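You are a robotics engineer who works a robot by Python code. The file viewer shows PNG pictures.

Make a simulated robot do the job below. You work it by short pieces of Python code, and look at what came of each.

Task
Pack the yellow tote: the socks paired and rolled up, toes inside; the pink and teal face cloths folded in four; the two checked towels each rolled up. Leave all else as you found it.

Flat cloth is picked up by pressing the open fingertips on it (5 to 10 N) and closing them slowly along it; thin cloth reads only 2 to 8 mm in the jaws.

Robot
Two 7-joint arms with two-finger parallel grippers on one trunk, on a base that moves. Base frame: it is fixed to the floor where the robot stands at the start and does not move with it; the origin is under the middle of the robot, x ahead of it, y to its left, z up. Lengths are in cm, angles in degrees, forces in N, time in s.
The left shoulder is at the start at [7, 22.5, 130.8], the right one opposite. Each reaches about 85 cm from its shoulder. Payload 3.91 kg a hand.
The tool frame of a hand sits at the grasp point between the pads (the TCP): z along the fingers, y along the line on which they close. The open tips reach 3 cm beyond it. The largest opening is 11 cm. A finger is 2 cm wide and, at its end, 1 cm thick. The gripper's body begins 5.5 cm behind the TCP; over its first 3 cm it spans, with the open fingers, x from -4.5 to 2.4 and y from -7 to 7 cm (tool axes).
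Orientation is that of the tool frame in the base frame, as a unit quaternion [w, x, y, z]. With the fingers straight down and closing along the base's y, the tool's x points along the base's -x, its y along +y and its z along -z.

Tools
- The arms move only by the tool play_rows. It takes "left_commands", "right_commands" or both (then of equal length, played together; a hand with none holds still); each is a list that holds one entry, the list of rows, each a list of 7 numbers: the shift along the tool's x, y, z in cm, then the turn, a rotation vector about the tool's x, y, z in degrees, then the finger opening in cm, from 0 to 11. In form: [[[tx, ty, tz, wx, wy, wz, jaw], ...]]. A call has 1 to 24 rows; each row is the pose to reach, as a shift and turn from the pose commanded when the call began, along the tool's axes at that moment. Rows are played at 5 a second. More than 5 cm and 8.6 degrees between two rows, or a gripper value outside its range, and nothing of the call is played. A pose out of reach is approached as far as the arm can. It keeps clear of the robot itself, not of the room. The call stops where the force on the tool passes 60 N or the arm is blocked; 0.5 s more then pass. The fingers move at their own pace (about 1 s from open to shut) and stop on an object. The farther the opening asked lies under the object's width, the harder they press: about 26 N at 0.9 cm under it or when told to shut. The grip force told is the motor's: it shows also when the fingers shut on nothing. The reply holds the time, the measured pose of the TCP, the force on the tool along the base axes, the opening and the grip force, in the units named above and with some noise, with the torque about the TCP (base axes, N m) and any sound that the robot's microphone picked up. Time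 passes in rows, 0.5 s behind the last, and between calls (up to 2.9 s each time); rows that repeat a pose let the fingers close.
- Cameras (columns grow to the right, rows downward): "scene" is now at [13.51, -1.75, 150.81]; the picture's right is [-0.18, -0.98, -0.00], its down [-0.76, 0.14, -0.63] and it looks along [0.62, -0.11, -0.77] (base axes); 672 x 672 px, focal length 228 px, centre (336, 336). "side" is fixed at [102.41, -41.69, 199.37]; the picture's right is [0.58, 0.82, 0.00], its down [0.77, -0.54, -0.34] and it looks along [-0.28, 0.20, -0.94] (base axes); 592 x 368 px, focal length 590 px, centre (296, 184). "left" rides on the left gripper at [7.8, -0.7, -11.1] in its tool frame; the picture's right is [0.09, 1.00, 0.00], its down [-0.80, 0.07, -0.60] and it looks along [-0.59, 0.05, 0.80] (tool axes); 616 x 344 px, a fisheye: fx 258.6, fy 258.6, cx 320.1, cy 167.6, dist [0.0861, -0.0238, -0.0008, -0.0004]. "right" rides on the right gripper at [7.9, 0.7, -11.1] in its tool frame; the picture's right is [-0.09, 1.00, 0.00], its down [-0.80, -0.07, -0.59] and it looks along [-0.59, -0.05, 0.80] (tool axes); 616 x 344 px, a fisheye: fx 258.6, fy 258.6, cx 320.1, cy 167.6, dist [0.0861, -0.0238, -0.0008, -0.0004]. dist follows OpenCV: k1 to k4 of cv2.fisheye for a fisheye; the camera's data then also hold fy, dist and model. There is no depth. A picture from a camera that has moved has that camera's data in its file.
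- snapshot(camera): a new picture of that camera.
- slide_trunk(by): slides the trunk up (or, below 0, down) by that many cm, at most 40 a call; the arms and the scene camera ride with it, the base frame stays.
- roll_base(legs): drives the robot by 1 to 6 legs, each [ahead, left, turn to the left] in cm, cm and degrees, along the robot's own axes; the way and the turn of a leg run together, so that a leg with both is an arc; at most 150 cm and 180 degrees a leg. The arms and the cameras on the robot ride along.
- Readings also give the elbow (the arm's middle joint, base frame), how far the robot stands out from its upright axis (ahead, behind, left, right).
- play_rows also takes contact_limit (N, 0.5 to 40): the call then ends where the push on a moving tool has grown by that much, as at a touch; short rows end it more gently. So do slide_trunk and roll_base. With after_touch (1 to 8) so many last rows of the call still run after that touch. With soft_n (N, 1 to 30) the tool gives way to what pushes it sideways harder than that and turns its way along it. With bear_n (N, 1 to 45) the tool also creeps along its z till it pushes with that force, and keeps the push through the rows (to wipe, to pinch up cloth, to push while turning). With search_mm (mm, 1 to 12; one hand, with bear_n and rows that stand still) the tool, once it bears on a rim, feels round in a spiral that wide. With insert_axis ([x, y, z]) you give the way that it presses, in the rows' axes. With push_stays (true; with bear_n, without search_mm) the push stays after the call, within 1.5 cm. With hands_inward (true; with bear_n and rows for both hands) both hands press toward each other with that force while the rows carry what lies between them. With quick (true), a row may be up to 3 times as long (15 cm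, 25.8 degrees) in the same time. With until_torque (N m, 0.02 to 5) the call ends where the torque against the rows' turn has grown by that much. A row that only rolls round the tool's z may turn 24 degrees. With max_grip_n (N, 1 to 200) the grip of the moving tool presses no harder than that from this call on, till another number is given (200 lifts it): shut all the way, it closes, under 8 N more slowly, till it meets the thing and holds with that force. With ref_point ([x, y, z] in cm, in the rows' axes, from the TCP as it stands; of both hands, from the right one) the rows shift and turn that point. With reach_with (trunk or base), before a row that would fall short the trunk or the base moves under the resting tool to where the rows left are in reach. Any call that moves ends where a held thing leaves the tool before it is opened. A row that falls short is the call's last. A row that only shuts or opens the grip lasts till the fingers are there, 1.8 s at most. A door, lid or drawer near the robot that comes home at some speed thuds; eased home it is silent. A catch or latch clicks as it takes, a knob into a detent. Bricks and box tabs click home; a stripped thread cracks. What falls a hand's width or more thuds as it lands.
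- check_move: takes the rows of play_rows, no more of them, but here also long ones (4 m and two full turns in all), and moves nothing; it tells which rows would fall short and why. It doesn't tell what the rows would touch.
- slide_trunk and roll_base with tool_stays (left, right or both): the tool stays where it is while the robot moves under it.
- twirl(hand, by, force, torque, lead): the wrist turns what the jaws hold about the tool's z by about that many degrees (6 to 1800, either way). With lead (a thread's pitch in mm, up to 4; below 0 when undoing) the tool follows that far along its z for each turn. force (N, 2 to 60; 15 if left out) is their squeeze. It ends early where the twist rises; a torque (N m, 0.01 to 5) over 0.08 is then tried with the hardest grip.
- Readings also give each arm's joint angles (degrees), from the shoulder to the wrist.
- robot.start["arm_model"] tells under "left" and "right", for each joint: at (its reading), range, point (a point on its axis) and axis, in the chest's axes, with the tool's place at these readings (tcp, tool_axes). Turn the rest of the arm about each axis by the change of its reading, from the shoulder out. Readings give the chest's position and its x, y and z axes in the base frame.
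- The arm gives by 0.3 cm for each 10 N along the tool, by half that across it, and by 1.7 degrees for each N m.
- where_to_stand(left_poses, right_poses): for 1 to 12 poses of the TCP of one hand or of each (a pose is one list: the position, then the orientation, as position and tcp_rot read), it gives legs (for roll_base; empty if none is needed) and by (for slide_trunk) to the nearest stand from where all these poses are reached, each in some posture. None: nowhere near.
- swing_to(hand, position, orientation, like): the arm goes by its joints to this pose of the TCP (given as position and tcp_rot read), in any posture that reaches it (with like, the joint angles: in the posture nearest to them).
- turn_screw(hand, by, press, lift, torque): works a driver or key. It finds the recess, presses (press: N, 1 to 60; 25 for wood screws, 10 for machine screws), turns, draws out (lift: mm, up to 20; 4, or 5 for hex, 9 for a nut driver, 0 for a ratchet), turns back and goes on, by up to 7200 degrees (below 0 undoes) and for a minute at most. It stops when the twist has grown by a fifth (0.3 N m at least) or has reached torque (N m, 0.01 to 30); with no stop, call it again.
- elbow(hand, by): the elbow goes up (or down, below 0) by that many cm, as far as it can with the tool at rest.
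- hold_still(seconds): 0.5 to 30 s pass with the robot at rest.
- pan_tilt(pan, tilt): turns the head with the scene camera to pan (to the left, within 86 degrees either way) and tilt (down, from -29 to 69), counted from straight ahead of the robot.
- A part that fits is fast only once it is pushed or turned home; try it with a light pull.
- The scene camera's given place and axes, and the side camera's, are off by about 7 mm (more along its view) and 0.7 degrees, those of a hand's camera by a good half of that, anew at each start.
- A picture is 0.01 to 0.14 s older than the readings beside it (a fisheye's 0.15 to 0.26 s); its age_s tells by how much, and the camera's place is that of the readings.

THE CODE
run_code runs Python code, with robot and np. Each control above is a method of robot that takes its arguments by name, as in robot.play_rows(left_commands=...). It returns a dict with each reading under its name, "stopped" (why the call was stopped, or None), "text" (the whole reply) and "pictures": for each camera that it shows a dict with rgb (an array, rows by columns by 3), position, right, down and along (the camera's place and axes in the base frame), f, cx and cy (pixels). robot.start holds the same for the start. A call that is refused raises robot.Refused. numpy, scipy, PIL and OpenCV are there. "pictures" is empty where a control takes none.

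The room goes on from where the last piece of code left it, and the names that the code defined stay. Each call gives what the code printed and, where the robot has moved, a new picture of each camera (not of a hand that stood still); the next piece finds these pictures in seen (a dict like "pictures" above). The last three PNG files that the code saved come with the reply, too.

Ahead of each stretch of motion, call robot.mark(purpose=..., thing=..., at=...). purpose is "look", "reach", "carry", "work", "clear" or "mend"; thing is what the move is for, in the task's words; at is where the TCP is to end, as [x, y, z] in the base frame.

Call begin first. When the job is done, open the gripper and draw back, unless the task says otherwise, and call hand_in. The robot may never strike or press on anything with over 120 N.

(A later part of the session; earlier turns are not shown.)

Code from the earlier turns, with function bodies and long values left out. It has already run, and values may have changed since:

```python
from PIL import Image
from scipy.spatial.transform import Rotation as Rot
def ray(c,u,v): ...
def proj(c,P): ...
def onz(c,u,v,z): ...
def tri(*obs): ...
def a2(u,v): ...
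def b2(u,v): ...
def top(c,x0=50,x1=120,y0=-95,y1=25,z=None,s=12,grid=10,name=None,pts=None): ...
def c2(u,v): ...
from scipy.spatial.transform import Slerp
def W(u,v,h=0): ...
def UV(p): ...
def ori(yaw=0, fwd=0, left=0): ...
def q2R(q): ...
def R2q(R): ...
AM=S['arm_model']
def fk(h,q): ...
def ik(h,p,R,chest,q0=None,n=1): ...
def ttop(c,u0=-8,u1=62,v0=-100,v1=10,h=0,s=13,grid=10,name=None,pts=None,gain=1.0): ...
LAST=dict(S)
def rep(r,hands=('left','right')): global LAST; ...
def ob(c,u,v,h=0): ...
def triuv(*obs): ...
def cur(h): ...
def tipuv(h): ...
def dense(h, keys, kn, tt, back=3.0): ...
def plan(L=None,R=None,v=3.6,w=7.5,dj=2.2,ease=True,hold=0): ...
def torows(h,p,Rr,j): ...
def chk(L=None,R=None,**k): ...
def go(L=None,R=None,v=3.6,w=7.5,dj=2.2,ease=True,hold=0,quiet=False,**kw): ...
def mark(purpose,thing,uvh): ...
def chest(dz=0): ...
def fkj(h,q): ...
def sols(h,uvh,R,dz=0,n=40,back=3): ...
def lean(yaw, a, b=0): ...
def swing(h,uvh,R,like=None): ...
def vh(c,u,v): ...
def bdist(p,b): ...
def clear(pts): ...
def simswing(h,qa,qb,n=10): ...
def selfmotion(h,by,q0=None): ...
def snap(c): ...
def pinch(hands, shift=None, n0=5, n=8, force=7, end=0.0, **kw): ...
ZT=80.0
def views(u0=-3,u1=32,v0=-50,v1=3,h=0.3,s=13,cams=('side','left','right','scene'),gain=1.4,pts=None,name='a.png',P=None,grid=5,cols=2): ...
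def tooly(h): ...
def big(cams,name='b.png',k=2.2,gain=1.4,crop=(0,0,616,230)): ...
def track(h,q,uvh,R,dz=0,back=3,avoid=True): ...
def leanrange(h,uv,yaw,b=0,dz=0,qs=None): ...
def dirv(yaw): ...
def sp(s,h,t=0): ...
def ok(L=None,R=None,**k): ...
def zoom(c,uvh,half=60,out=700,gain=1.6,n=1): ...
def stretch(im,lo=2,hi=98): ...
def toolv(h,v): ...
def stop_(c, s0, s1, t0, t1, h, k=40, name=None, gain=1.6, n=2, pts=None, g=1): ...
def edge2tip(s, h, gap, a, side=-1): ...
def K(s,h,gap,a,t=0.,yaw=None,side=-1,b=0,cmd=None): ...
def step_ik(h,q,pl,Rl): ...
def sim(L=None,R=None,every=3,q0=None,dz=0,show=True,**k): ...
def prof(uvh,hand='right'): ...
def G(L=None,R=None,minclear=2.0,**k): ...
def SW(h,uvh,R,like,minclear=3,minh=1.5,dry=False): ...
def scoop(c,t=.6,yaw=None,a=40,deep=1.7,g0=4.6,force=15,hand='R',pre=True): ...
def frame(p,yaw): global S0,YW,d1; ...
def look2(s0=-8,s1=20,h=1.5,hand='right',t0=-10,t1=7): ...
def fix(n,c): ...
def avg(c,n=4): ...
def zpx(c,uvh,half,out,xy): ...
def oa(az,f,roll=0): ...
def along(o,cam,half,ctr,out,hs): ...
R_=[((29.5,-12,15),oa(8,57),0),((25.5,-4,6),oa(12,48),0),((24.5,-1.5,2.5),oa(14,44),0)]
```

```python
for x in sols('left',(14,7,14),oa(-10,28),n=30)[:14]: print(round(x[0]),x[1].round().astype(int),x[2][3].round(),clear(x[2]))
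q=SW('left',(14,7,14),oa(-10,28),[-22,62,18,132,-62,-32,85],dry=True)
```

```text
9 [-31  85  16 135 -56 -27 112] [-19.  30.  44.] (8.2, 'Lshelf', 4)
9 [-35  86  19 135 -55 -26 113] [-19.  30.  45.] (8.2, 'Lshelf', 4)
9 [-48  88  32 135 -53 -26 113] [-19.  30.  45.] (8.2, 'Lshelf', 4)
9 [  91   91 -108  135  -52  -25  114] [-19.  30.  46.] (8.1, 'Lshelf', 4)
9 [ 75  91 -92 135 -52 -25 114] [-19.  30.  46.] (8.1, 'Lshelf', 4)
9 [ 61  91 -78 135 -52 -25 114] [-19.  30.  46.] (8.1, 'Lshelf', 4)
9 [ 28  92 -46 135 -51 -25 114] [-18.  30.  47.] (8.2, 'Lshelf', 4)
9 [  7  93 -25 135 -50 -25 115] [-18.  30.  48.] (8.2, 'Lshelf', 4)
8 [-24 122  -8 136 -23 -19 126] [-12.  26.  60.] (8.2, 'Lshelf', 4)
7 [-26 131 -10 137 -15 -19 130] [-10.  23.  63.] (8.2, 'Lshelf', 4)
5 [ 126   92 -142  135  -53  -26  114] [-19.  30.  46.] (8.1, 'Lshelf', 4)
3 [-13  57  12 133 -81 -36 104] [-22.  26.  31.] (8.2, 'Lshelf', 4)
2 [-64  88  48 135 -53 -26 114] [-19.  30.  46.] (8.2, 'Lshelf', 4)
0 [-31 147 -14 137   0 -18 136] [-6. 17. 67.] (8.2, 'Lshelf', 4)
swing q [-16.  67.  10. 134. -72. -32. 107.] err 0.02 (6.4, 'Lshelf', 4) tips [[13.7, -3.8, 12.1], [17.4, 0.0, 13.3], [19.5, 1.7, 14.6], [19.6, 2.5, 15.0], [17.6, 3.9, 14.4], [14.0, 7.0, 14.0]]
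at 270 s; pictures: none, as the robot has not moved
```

```python
def mg(h,q):
    rg=np.array(AM[h]['range']);return round(float(np.minimum(q-rg[:,0],rg[:,1]-q).min()))
def tour(h,poses,dz,q=None):
    q=np.array(LAST[h+'_joint angles'] if q is None else q,float)
    for p,R in poses:
        q,e,P=track(h,q,p,R,dz=dz);q,e,P=track(h,q,p,R,dz=dz)
        print('  ',h[0],p,'e%.1f'%e,'m',mg(h,q),q.round().astype(int),P[3].round(),clear(P))
for dz in (6,10,14):
    print('dz',dz)
    tour('left',[((13,9,14+dz*.6),oa(-5,25)),((25,-4,.7),oa(0,25)),((15,-10,28),oa(0,50)),((6,-10,18),oa(0,30)),((32,-10,5),oa(0,30)),((6,-10,1),oa(0,20))],dz)
    tour('right',[((25,-2,2),oa(14,44)),((15,-22,.7),oa(0,25)),((15,-32,28),oa(0,50)),((6,-32,18),oa(0,30)),((32,-32,5),oa(0,30)),((6,-32,1),oa(0,20))],dz,q=[35,4,-38,80,-35,-80,73])
```

```text
dz 6
   l (13, 9, 17.6) e0.0 m 0 [-11 -23  26 135   2 -94 -40] [-23. -10.  25.] (8.0, 'Lstack', 4)
   l (25, -4, 0.7) e0.0 m 19 [ -4  -4  -6  93  15 -64 -11] [-20.  -2.  23.] (5.1, 'Lshelf', 3)
   l (15, -10, 28) e1.2 m 0 [  71   53 -116  144   55  -89   50] [-2. 23. 46.] (15.5, 'Lstack', 1)
   l (6, -10, 18) e0.0 m 0 [  50   50 -113  144   67  -92   38] [-5. 22. 39.] (17.8, 'Lstack', 1)
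   l (32, -10, 5) e0.0 m 12 [  8 -11 -11  84  31 -60 -21] [-14.  -6.  24.] (6.9, 'Lshelf', 3)
   l (6, -10, 1) e0.0 m 23 [-32   0 -27 116  45 -60 -24] [-34.  -1.  26.] (11.5, 'table', 4)
   r (25, -2, 2) e0.0 m 13 [ 43 -10 -93  55   1 -56  83] [ -0. -38.  31.] (8.9, 'table', 4)
   r (15, -22, 0.7) e0.0 m 41 [ 21  22 -68  97 -15 -74  84] [ -9. -54.  27.] (10.7, 'table', 4)
   r (15, -32, 28) e0.6 m 0 [ 24  49 -58 144 -10 -91  80] [-10. -66.  34.] (8.4, 'Rshelf', 1)
   r (6, -32, 18) e0.0 m 0 [  5  47 -57 144  -1 -91  70] [-17. -66.  32.] (2.4, 'Rshelf', 1)
   r (32, -32, 5) e0.0 m 35 [ 15  12 -32  85  -6 -66  39] [-10. -50.  25.] (14.3, 'table', 4)
   r (6, -32, 1) e0.0 m 27 [ -8  36 -53 117  11 -72  50] [-22. -61.  28.] (4.5, 'Rshelf', 1)
dz 10
   l (13, 9, 20.0) e0.0 m 0 [-12 -23  25 133   5 -91 -43] [-24. -11.  29.] (8.0, 'Lstack', 4)
   l (25, -4, 0.7) e0.0 m 12 [ -3 -11   0  86  17 -56 -20] [-19.  -5.  27.] (5.1, 'Lshelf', 3)
   l (15, -10, 28) e0.0 m 4 [-22  -3 -41 140  71 -48 -54] [-30.  -3.  29.] (16.6, 'Lshelf', 4)
   l (6, -10, 18) e0.0 m 6 [-33  -5 -39 137  78 -52 -59] [-35.  -4.  31.] (19.7, 'Lshelf', 4)
   l (32, -10, 5) e0.0 m 5 [  8 -18  -3  78  29 -51 -29] [-14.  -9.  29.] (6.9, 'Lshelf', 3)
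   l (6, -10, 1) e0.0 m 8 [-35 -15 -15 109  34 -51 -32] [-35.  -8.  32.] (11.5, 'table', 4)
   r (25, -2, 2) e0.0 m 8 [ 40 -15 -96  43   4 -49  82] [ -2. -35.  35.] (8.9, 'table', 4)
   r (15, -22, 0.7) e0.0 m 44 [ 23  21 -74  89 -11 -68  85] [ -8. -54.  31.] (10.7, 'table', 4)
   r (15, -32, 28) e0.0 m 3 [ 46  54 -85 141  -4 -87  92] [ -6. -68.  44.] (13.7, 'Rshelf', 1)
   r (6, -32, 18) e0.0 m 6 [ 18  52 -76 138   9 -85  72] [-13. -67.  38.] (5.3, 'Rshelf', 1)
   r (32, -32, 5) e0.0 m 36 [ 17  13 -36  78  -6 -60  43] [-10. -50.  29.] (14.3, 'table', 4)
   r (6, -32, 1) e0.0 m 35 [ -7  34 -54 109  12 -67  50] [-22. -60.  31.] (3.9, 'Rshelf', 1)
dz 14
   l (13, 9, 22.4) e0.3 m 0 [-13 -23  24 131  10 -89 -48] [-24. -11.  33.] (7.9, 'Lstack', 4)
   l (25, -4, 0.7) e0.0 m 6 [  0 -17   9  77  17 -48 -29] [-18.  -8.  32.] (5.1, 'Lshelf', 3)
   l (15, -10, 28) e0.0 m 5 [-39 -18 -29 137  40 -41 -46] [-36. -10.  38.] (16.6, 'Lshelf', 4)
   l (6, -10, 18) e0.0 m 9 [-44 -14 -29 132  51 -48 -48] [-39.  -8.  39.] (19.7, 'Lshelf', 4)
   l (32, -10, 5) e0.0 m 4 [  9 -19   2  70  25 -45 -27] [-13. -10.  33.] (6.9, 'Lshelf', 3)
   l (6, -10, 1) e0.0 m 4 [-34 -19  -9 102  27 -45 -30] [-34. -10.  36.] (11.5, 'table', 4)
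   r (25, -2, 2) e0.9 m 0 [ 36 -23 -98  24   6 -38  83] [ -4. -31.  39.] (8.5, 'table', 4)
   r (15, -22, 0.7) e0.0 m 42 [ 25  19 -79  81  -7 -63  86] [ -7. -53.  35.] (10.7, 'table', 4)
   r (15, -32, 28) e0.0 m 8 [  68   50 -115  136    8  -84   98] [ -1. -66.  53.] (18.0, 'Rboard', 0)
   r (6, -32, 18) e0.0 m 12 [ 27  52 -88 132  13 -80  76] [-11. -67.  43.] (9.0, 'Rshelf', 1)
   r (32, -32, 5) e0.0 m 40 [ 24  17 -48  70 -11 -52  59] [ -7. -52.  35.] (14.3, 'table', 4)
   r (6, -32, 1) e0.0 m 43 [  1  36 -63 101   5 -62  64] [-18. -61.  36.] (4.5, 'Rshelf', 1)
at 270 s; pictures: none, as the robot has not moved
```

```python
mark('clear','pink face cloth',(14.5,10,14))
SW('left',(14.5,10,14),oa(-12,28),[-18,70,12,131,-68,-32,105])
R_=[((29.5,-12,15),oa(9,57),0),((26,-5,6.5),oa(16,48),0),((25,-2.5,3),oa(20,44),0)]
mark('work','pink face cloth',(25,-2.5,3))
G(R=R_,v=2.2,hold=1)
Image.fromarray(np.hstack([zoom('side',(27,-18,2),100,out=800,gain=1.3,n=2),stretch(zoom('scene',(26,-20,1),70,out=800,gain=1.3,n=2),1,99)])).save('a.png')
```

```text
swing q [-26.  67.  21. 130. -69. -27.  98.] err 0.00 (7.0, 'Lshelf', 4) tips [[13.7, -3.8, 12.1], [16.9, 1.7, 12.2], [18.8, 4.9, 13.0], [19.2, 6.6, 13.5], [17.6, 8.0, 13.6], [14.5, 10.0, 14.0]]
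t=273.4 stopped=None
 left tip [14.51 10.01 13.96] gap 3.54 F [0.3, -2.3, 0.1] q [-26  65  23 131 -71 -27  97] elb [-24.  28.  35.]
 >> stops so far: 2
t=276.8 stopped=None
 right tip [25.   -2.63  2.96] gap 0.38 F [0.3, -0.5, -0.1] q [ 52  -2 -92  73 -19 -60  96] elb [  4. -42.  29.]
 >> right joints allow a turn about the tool's z of: [110.0, -130.0] | stops so far: 2
at 277 s; pictures: scene, right, left, side, a.png
```

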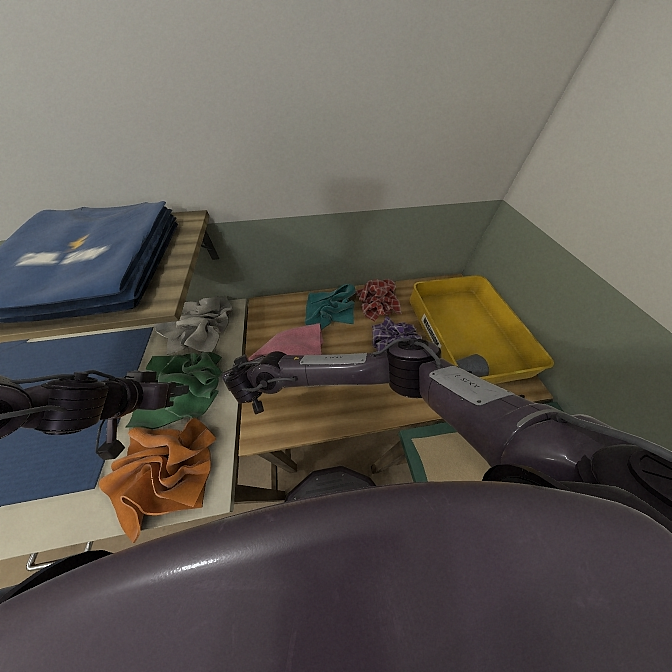

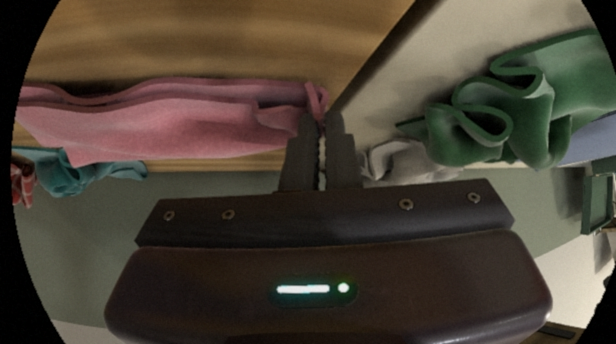

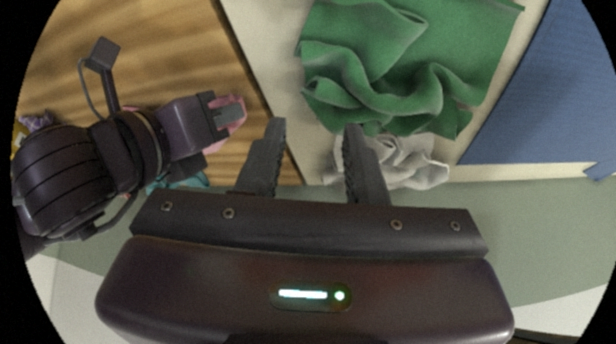

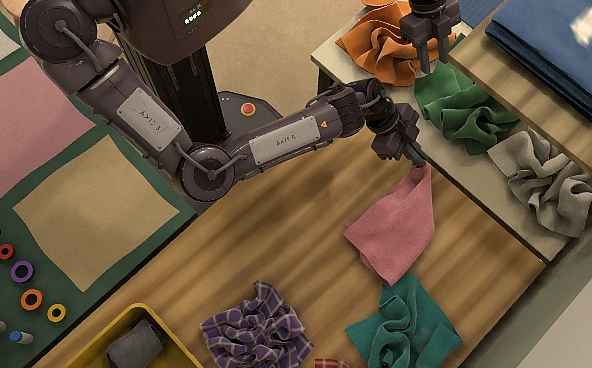

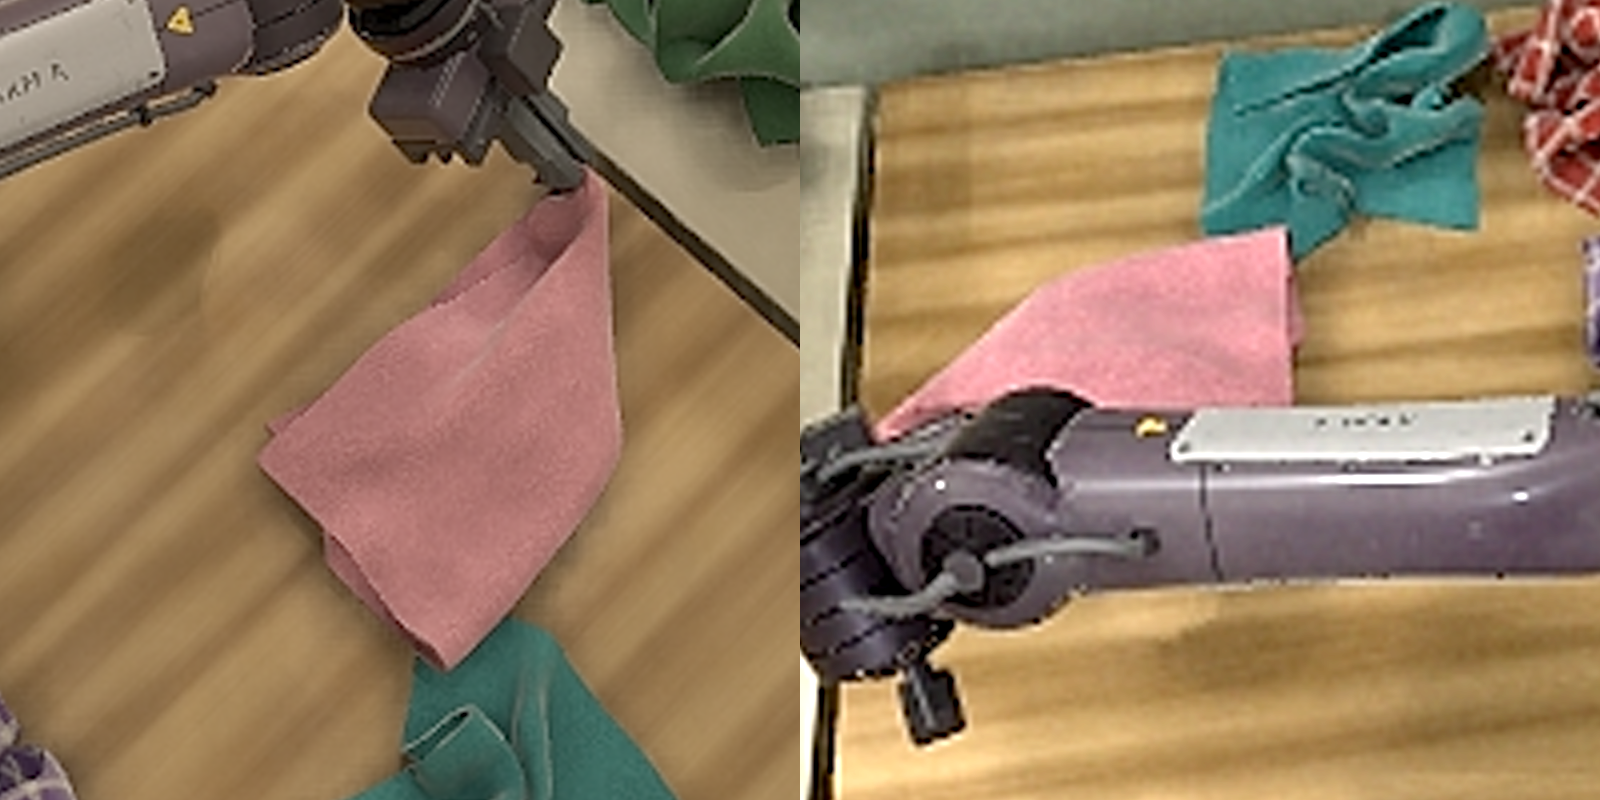

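```python
cs=avg('side',6)
ttop(cs,15,42,-35,2,0.8,s=34,grid=5,name='a.png',gain=1.3)
big(['right'],name='b.png',k=2.6,crop=(0,20,400,220))
```

```text
at 277 s; pictures: a.png, b.png
```

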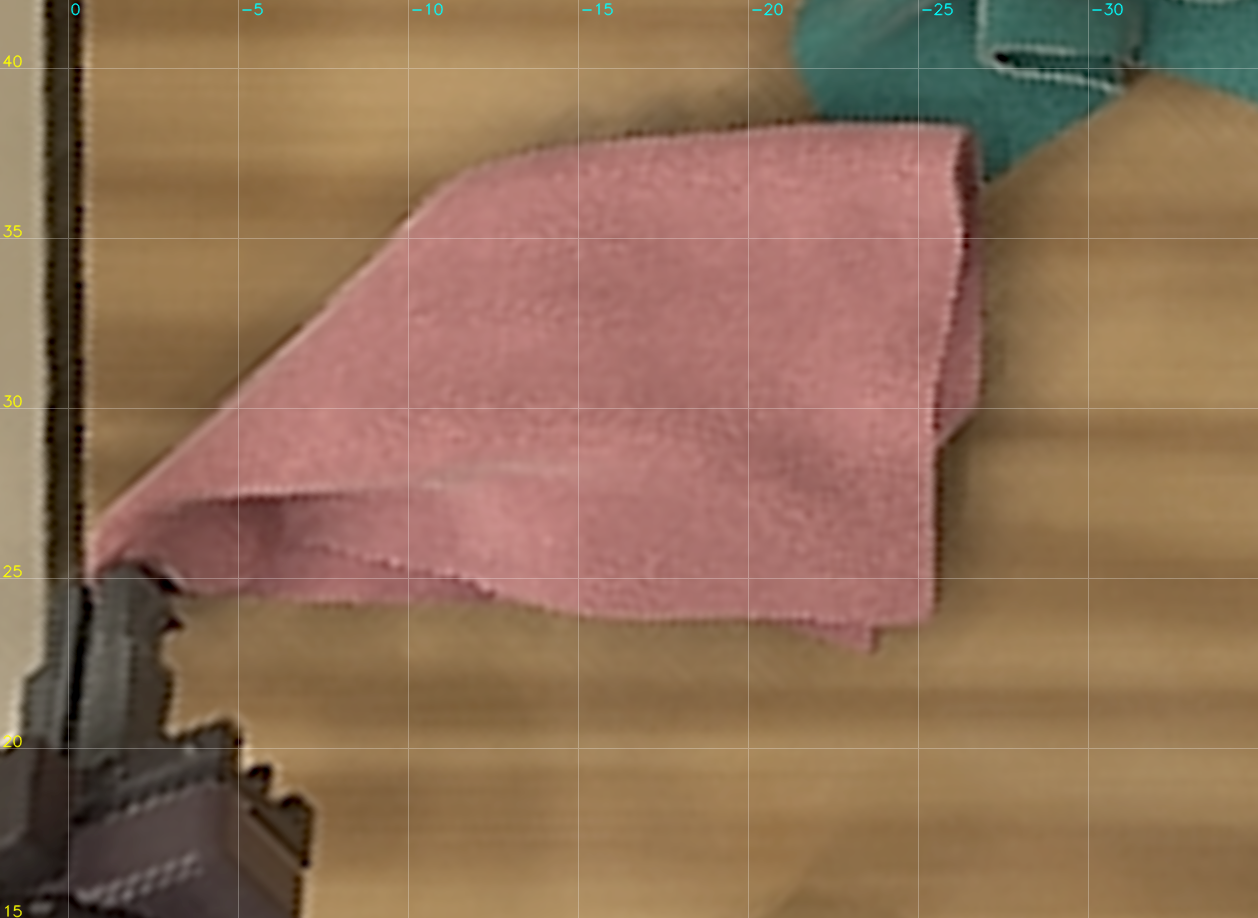

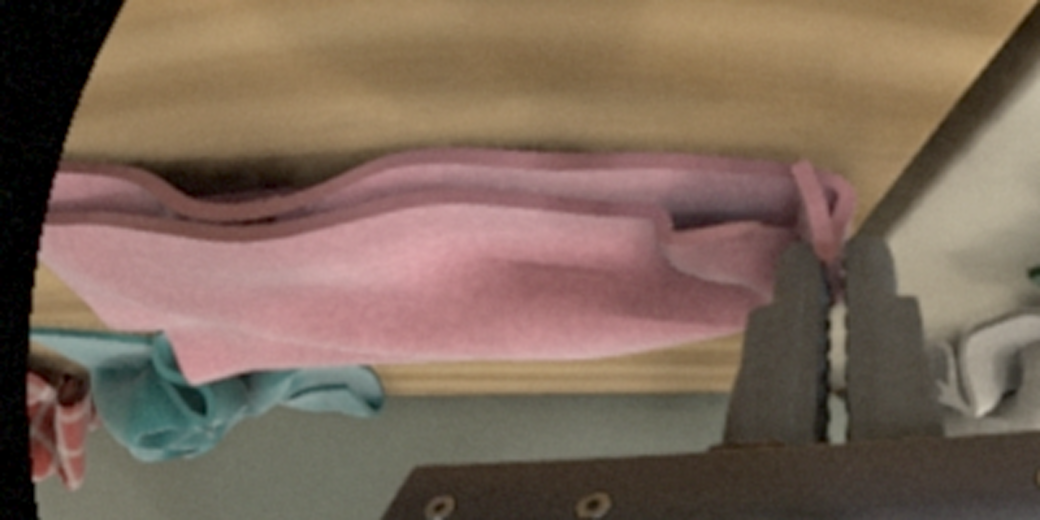

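```python
mark('clear','pink face cloth',(21,-24,9))
G(R=[((24,-3.2,1.3),oa(20,42),0)],v=2,quiet=True)
G(R=[((24,-3.2,1.3),None,3.0)],dj=3,hold=2,quiet=True)
R_=[((22,-4.5,5),oa(22,40),3.0),((21,-16,9),oa(50,38,-35),3.2),((23,-29,7),lean(0,38),3.4)]
print(ok(None,R_)); o=sim(None,R_,every=3)
```

```text
23 rows: every row is in reach
r 0 err 0.0 [ 50   1 -90  78 -22 -61  96] elb [  3. -43.  28.] (10.2, 'table', 4)
r 3 err 0.0 [ 53  15 -84  96 -37 -58  89] elb [  4. -50.  29.] (14.7, 'Lshelf', 4)
r 6 err 0.0 [ 61  25 -89 104 -38 -44  75] elb [  5. -55.  33.] (16.3, 'table', 4)
r 9 err 0.0 [ 66  33 -91 106 -40 -31  60] elb [  4. -59.  36.] (17.1, 'table', 4)
r 12 err 0.0 [ 64  37 -85 105 -49 -23  80] elb [  3. -61.  36.] (17.7, 'Rshelf', 0)
r 15 err 0.0 [ 62  40 -80 102 -55 -14  96] elb [  2. -62.  36.] (16.7, 'Rshelf', 0)
r 18 err 0.0 [ 60  42 -75  96 -58  -3 110] elb [  1. -63.  36.] (15.9, 'Rshelf', 0)
r 21 err 0.0 [ 56  43 -71  88 -60   6 123] elb [  0. -64.  35.] (15.3, 'table', 4)
r 22 err 0.0 [ 56  43 -71  87 -60   7 125] elb [ -0. -64.  35.] (15.0, 'table', 4)
right worst (10.2, 'table', 4)
at 278 s; pictures: scene, right, side
```

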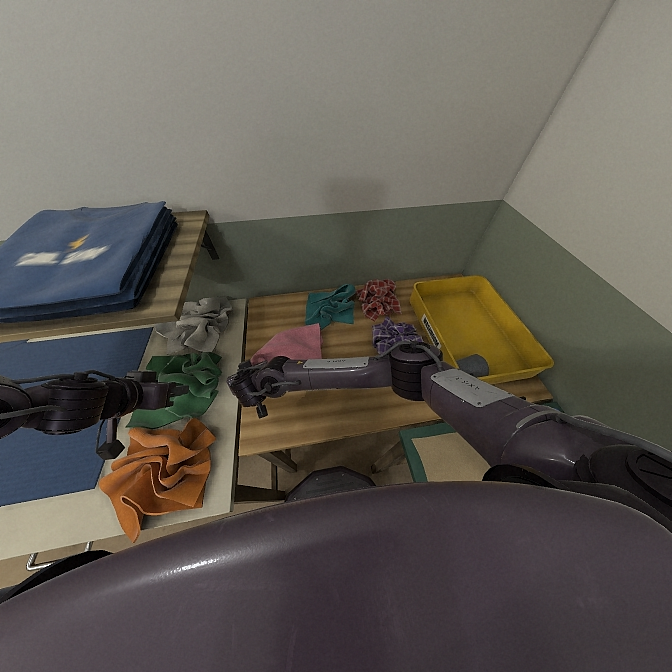

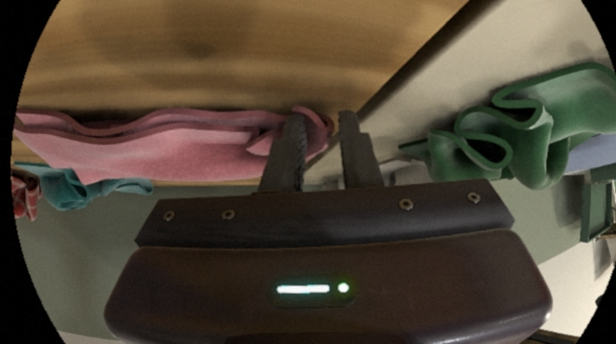

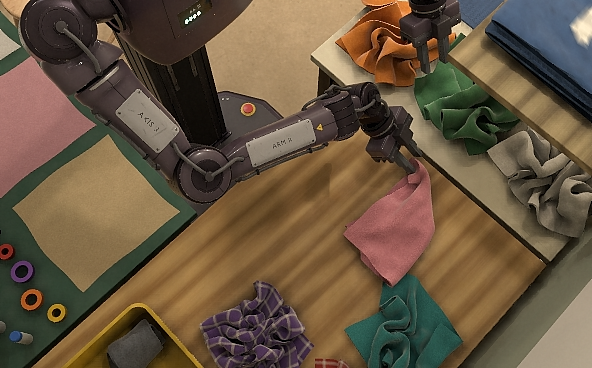

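```python
Ra=cur('right')[1];Rb=lean(0,38,8);sl=Slerp([0,1],Rot.concatenate([Ra,Rb]))
R_=[((21.5,-4.5,4.5),sl(.05),3.0),((20.5,-16,8),sl(.5),3.2),((24,-29,4.5),Rb,3.6)]
mark('reach','pink face cloth',(25,-25,1.5))
G(R=R_,v=3.6)
cs=avg('side',4)
a=ttop(cs,15,42,-35,2,0.8,s=30,grid=5,gain=1.3)
Image.fromarray(a).save('a.png')
big(['right'],name='b.png',k=2.6,crop=(150,0,616,220))
```

```text
t=280.7 stopped=None
 right tip [ 23.8  -29.     4.65] gap 3.57 F [-0.5, 0.8, 0.1] q [ 28  32 -32  87 -72 -18 110] elb [ -6. -60.  25.]
 >> right joints allow a turn about the tool's z of: [70.0, -330.0] | stops so far: 2
at 281 s; pictures: scene, right, side, a.png, b.png
```

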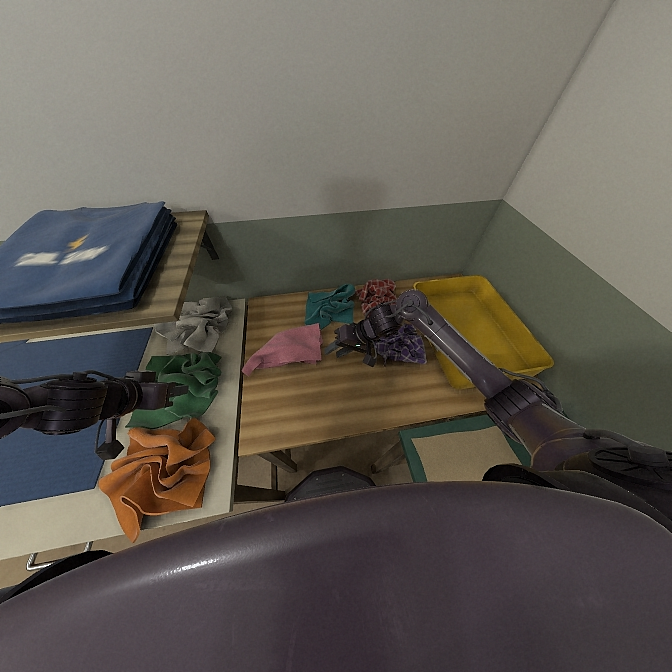

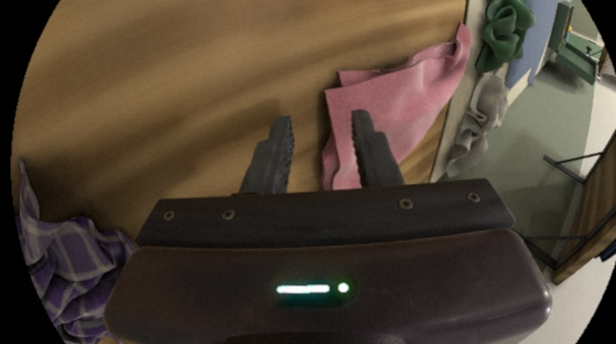

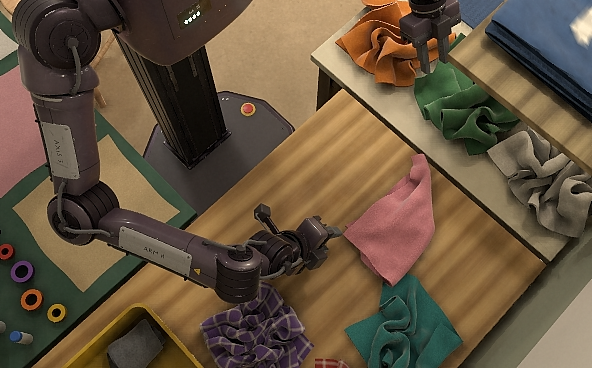

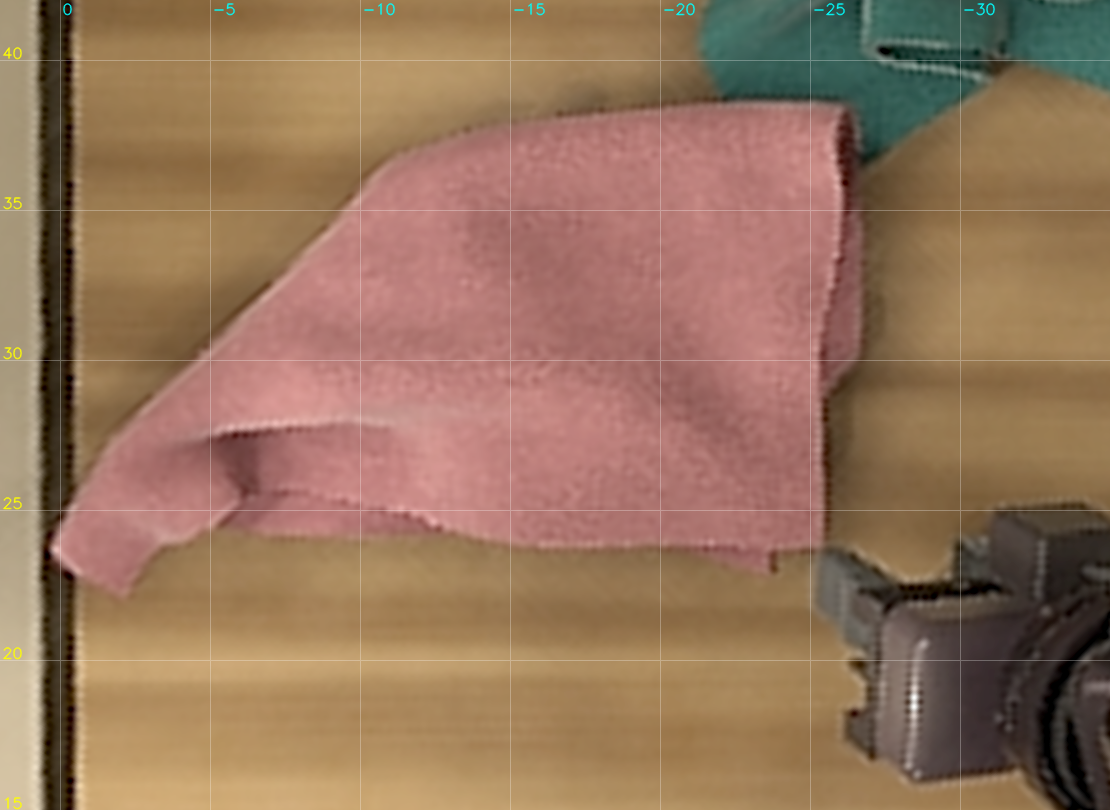

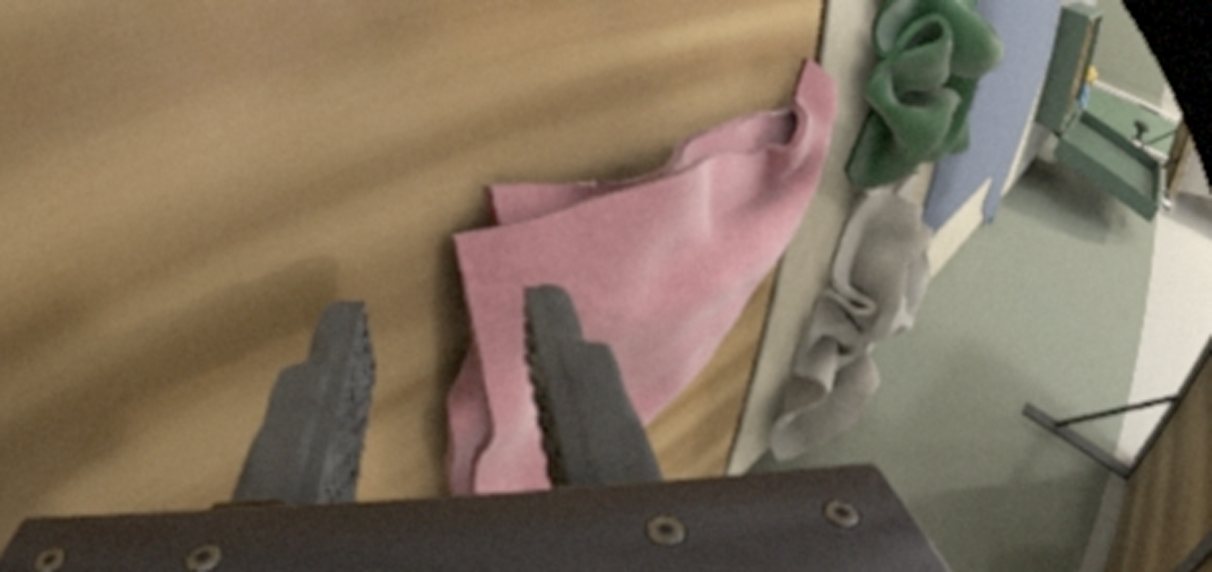

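```python
cr=snap('right')
def bp(c,x,y,k=2.6,crop=(150,0)): return (c,crop[0]+x/k,crop[1]+y/k)
for nm,px,uv in (('C4',(455,236),(23.7,-25.4)),('C2',(490,186),(22.9,-23.8)),('C1',(808,60),(22.1,-2.1)),('cross',(473,345),(28.8,-25.4))):
    o=bp(cr,*px);print(nm,triuv(o,ob(cs,uv[0],uv[1],.8)),[UV(onz(*o,ZT+h)).round(1).tolist() for h in (.3,1,2)])
```

```text
C4 (array([ 23.64, -25.29,   0.47]), [0.02, 0.02]) [[23.7, -25.1, 0.3], [23.3, -25.7, 1.0], [22.6, -26.4, 2.0]]
C2 (array([ 22.74, -23.54,   0.1 ]), [0.08, 0.08]) [[22.6, -23.6, 0.3], [22.2, -24.2, 1.0], [21.6, -25.1, 2.0]]
C1 (array([21.99, -1.78,  0.13]), [0.01, 0.01]) [[21.9, -2.2, 0.3], [21.5, -3.8, 1.0], [21.0, -6.1, 2.0]]
cross (array([ 28.56, -24.87,  -0.05]), [0.34, 0.34]) [[28.2, -24.8, 0.3], [27.5, -25.3, 1.0], [26.5, -26.1, 2.0]]
at 281 s; pictures: none, as the robot has not moved
```

```python
frame((24.9,-25.3),0)
Rk=[K(3.2,3.0,4.0,14,side=1,b=3),K(3.5,1.3,4.0,6,side=1,b=2)]
Lk=[((17,4,12),oa(-15,26),3.6),((21,-1.5,6),oa(-18,24),3.6)]
print(ok(Lk,Rk)); o=sim(Lk,Rk,every=3)
```

```text
7 rows: every row is in reach
l 0 err 0.0 [-23  68  18 130 -70 -27 100] elb [-22.  28.  36.] (7.4, 'Lshelf', 4)
l 3 err 0.0 [  9  61 -15 125 -75 -35 104] elb [-16.  26.  32.] (4.5, 'Lshelf', 4)
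l 6 err 0.0 [ 18  47 -28 111 -72 -45  94] elb [-12.  22.  27.] (1.0, 'Lstack', 3)
left worst (1.0, 'Lstack', 3)
r 0 err 0.0 [ 31  29 -35  85 -73 -22 111] elb [ -4. -58.  25.] (12.9, 'table', 4)
r 3 err 0.0 [ 47  14 -49  69 -83 -40 123] elb [  3. -50.  28.] (13.4, 'table', 4)
r 6 err 0.0 [ 51  10 -56  62 -84 -41 127] elb [  4. -48.  29.] (12.5, 'table', 4)
right worst (12.5, 'table', 4)
at 281 s; pictures: scene, side
```

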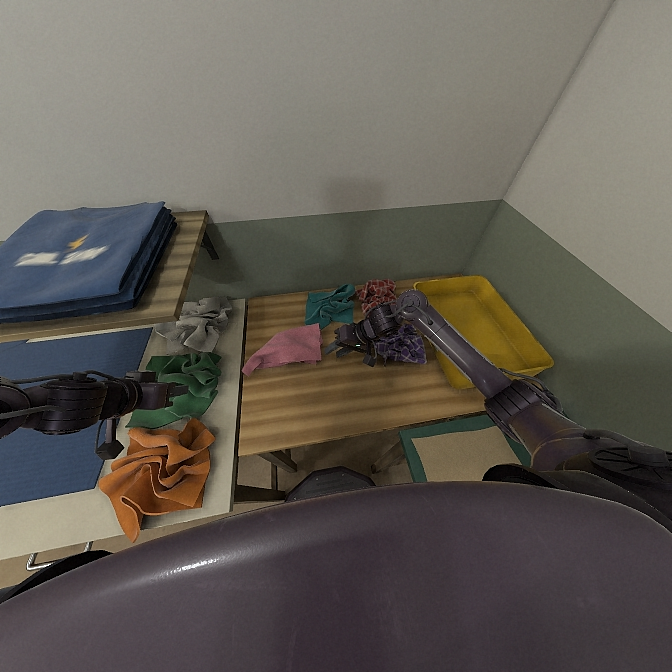

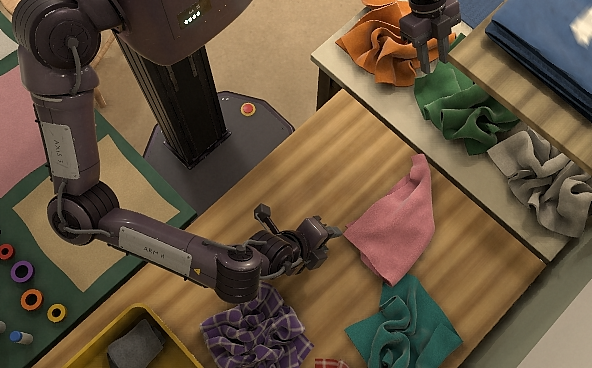

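```python
mark('reach','pink face cloth',(24.9,-23.8,0.4))
r=rep(robot.slide_trunk(by=9,tool_stays='both'))
Lk=[((17,4,12),oa(-18,33),3.8),((20,-1,6),oa(-24,38),4.2)]
print(ok(Lk,Rk)); o=sim(Lk,Rk,every=3)
```

```text
t=282.5 stopped=None
 left tip [14.45  9.95 13.95] gap 3.54 F [1.0, -0.4, 0.2] q [-29  58  10 122 -52 -34  77] elb [-26.  26.  41.]
 right tip [ 23.86 -28.95   4.55] gap 3.57 F [0.2, 0.9, -1.4] q [ 25  28 -37  73 -60 -15  95] elb [ -7. -58.  32.]
 >> stops so far: 2
7 rows: every row is in reach
l 0 err 0.0 [-26  58   7 121 -51 -35  77] elb [-25.  26.  41.] (7.5, 'Lshelf', 4)
l 3 err 0.0 [-18  52  -6 118 -41 -37  64] elb [-24.  24.  38.] (6.5, 'Lshelf', 4)
l 6 err 0.0 [-11  43 -20 106 -26 -33  44] elb [-22.  20.  34.] (7.4, 'Lshelf', 3)
left worst (6.5, 'Lshelf', 4)
r 0 err 0.0 [ 28  26 -39  71 -61 -19  96] elb [ -5. -57.  32.] (12.8, 'table', 4)
r 3 err 0.0 [ 40  12 -50  58 -66 -40 105] elb [  0. -49.  34.] (13.5, 'table', 4)
r 6 err 0.0 [ 44   6 -54  50 -66 -45 105] elb [  2. -46.  35.] (12.5, 'table', 4)
right worst (12.5, 'table', 4)
at 282 s; pictures: scene, side
```

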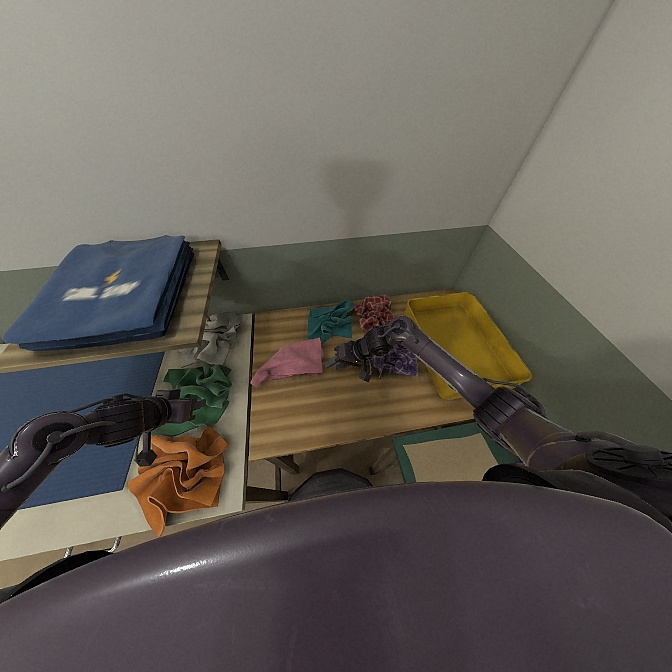

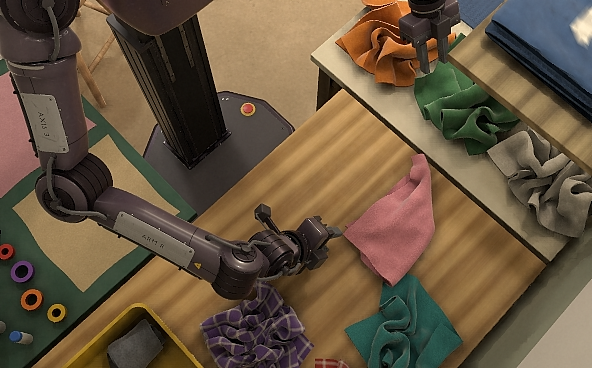

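```python
Lk=[((17,4,12),oa(-12,32),3.8),((20.3,-1.5,5),oa(-12,35),4.2)]
G(Lk,Rk,v=3)
a=stretch(zoom('right',(25,-24,0.5),75,out=750,n=2),1,99)
b=stretch(zoom('left',(23,-2,0.5),75,out=750,n=2),1,99)
Image.fromarray(np.hstack([a,b])).save('a.png')
views(17,32,-32,4,0.5,s=22,cams=('right','left'),gain=1.3,name='b.png')
```

```text
t=284.6 stopped=None
 left tip [20.39 -1.49  5.04] gap 4.03 F [-0.2, -2.0, 1.4] q [ -9  40 -25 107 -18 -44  49] elb [-22.  19.  32.]
 right tip [ 24.93 -23.83   1.2 ] gap 3.97 F [-0.9, -0.8, -0.7] q [ 43   6 -53  51 -67 -47 106] elb [  2. -47.  35.]
 >> left joints allow a turn about the tool's z of: [260.0, -130.0] | right joints allow a turn about the tool's z of: [130.0, -340.0] | stops so far: 2
at 285 s; pictures: scene, right, left, side, a.png, b.png
```

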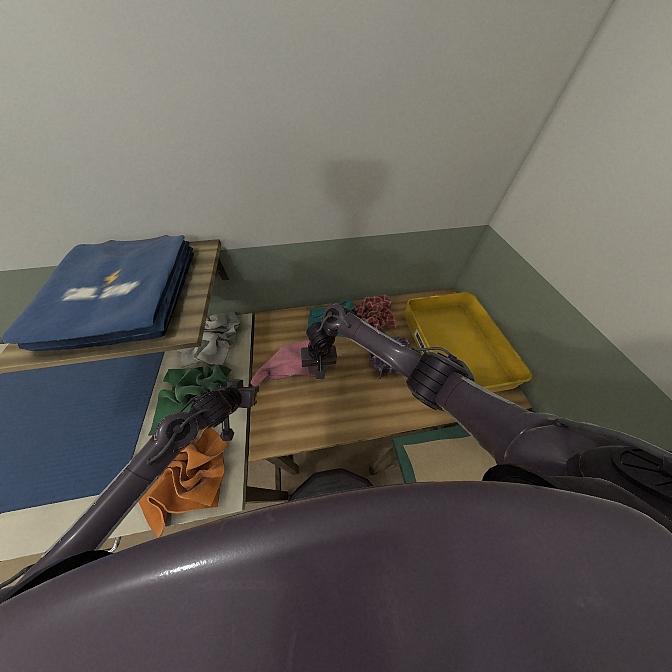

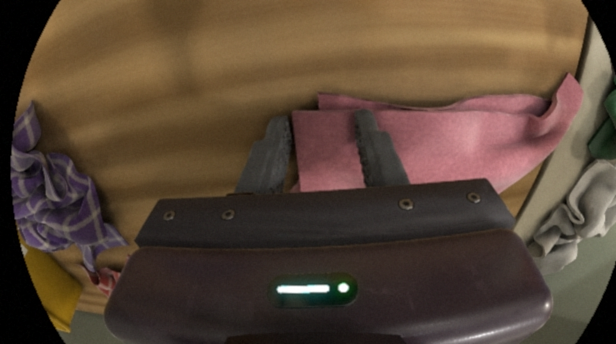

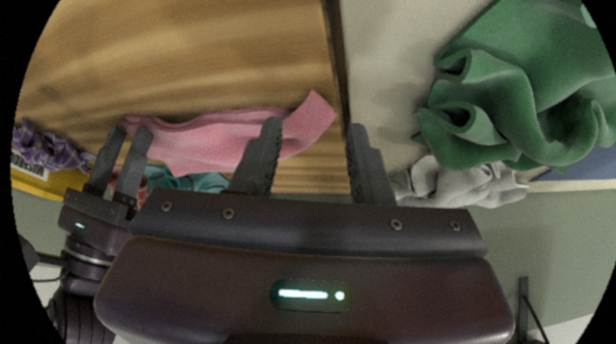

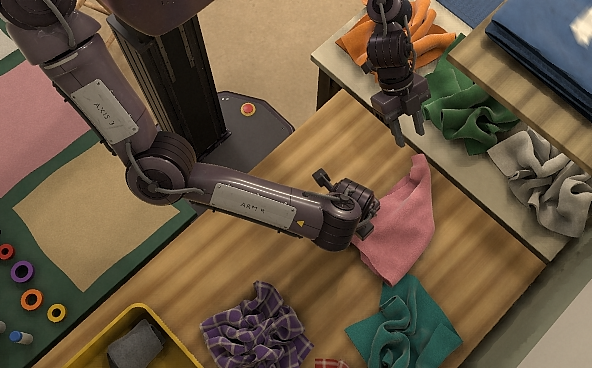

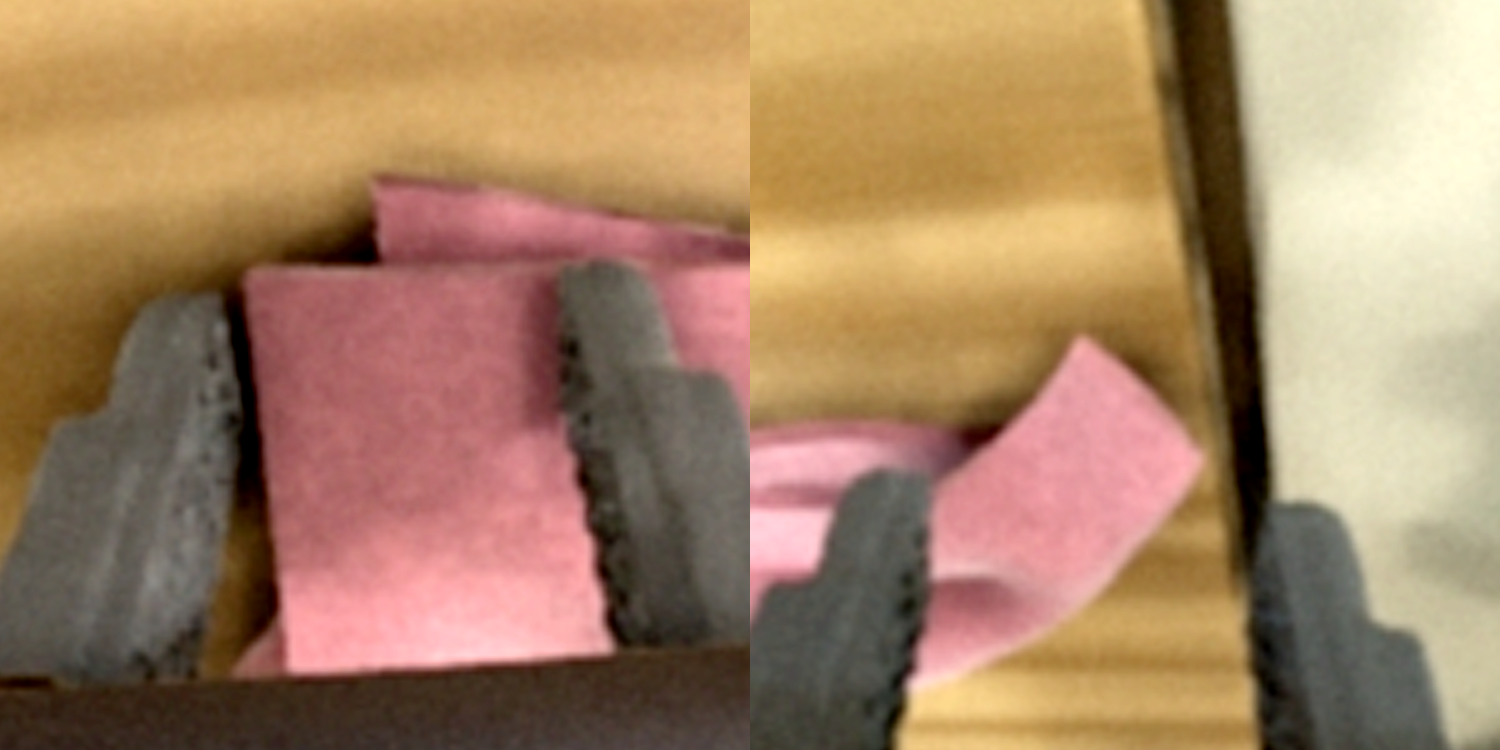

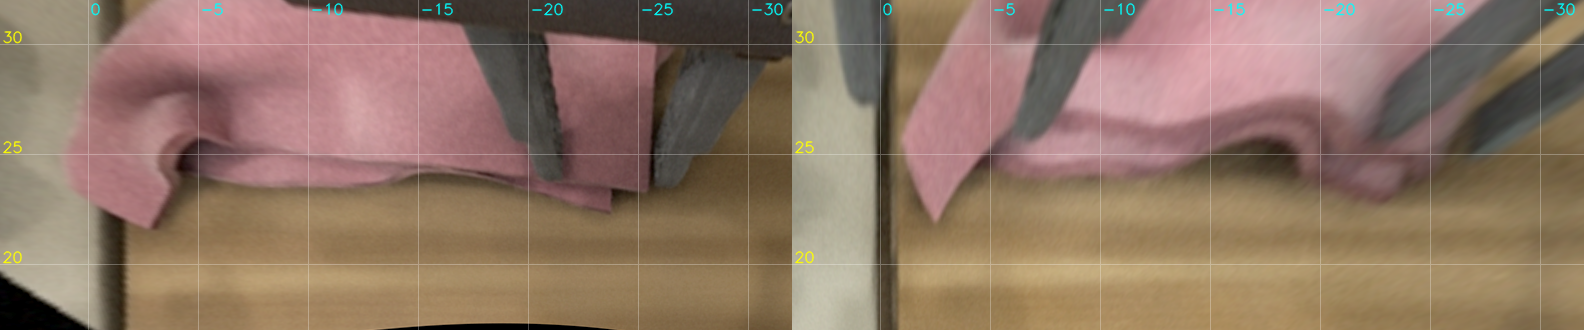

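```python
G(R=[K(3.5,.55,4.0,6,t=.15,side=1,b=2)],v=1,hold=1)
G(R=[K(3.5,.55,2.7,6,t=.15,side=1,b=2)],v=1,dj=.45,ease=False,hold=1)
a=stretch(zoom('right',(25,-24,0.5),75,out=750,n=2),1,99)
b=stretch(zoom('left',(24,-23,0.5),35,out=750,n=2),1,99)
Image.fromarray(np.hstack([a,b])).save('a.png')
```

```text
t=285.4 stopped=None
 right tip [ 25.16 -23.77   0.54] gap 3.97 F [-2.5, -2.1, 5.4] q [ 43   6 -54  50 -64 -46 104] elb [  2. -46.  35.]
 >> right joints allow a turn about the tool's z of: [130.0, -340.0] | stops so far: 2
t=286.3 stopped=None
 right tip [ 25.14 -23.02   0.6 ] gap 2.44 F [0.0, -1.2, 7.9] q [ 44   5 -54  48 -64 -46 104] elb [  2. -46.  35.]
 >> right joints allow a turn about the tool's z of: [130.0, -340.0] | stops so far: 2
at 286 s; pictures: scene, right, side, a.png
```

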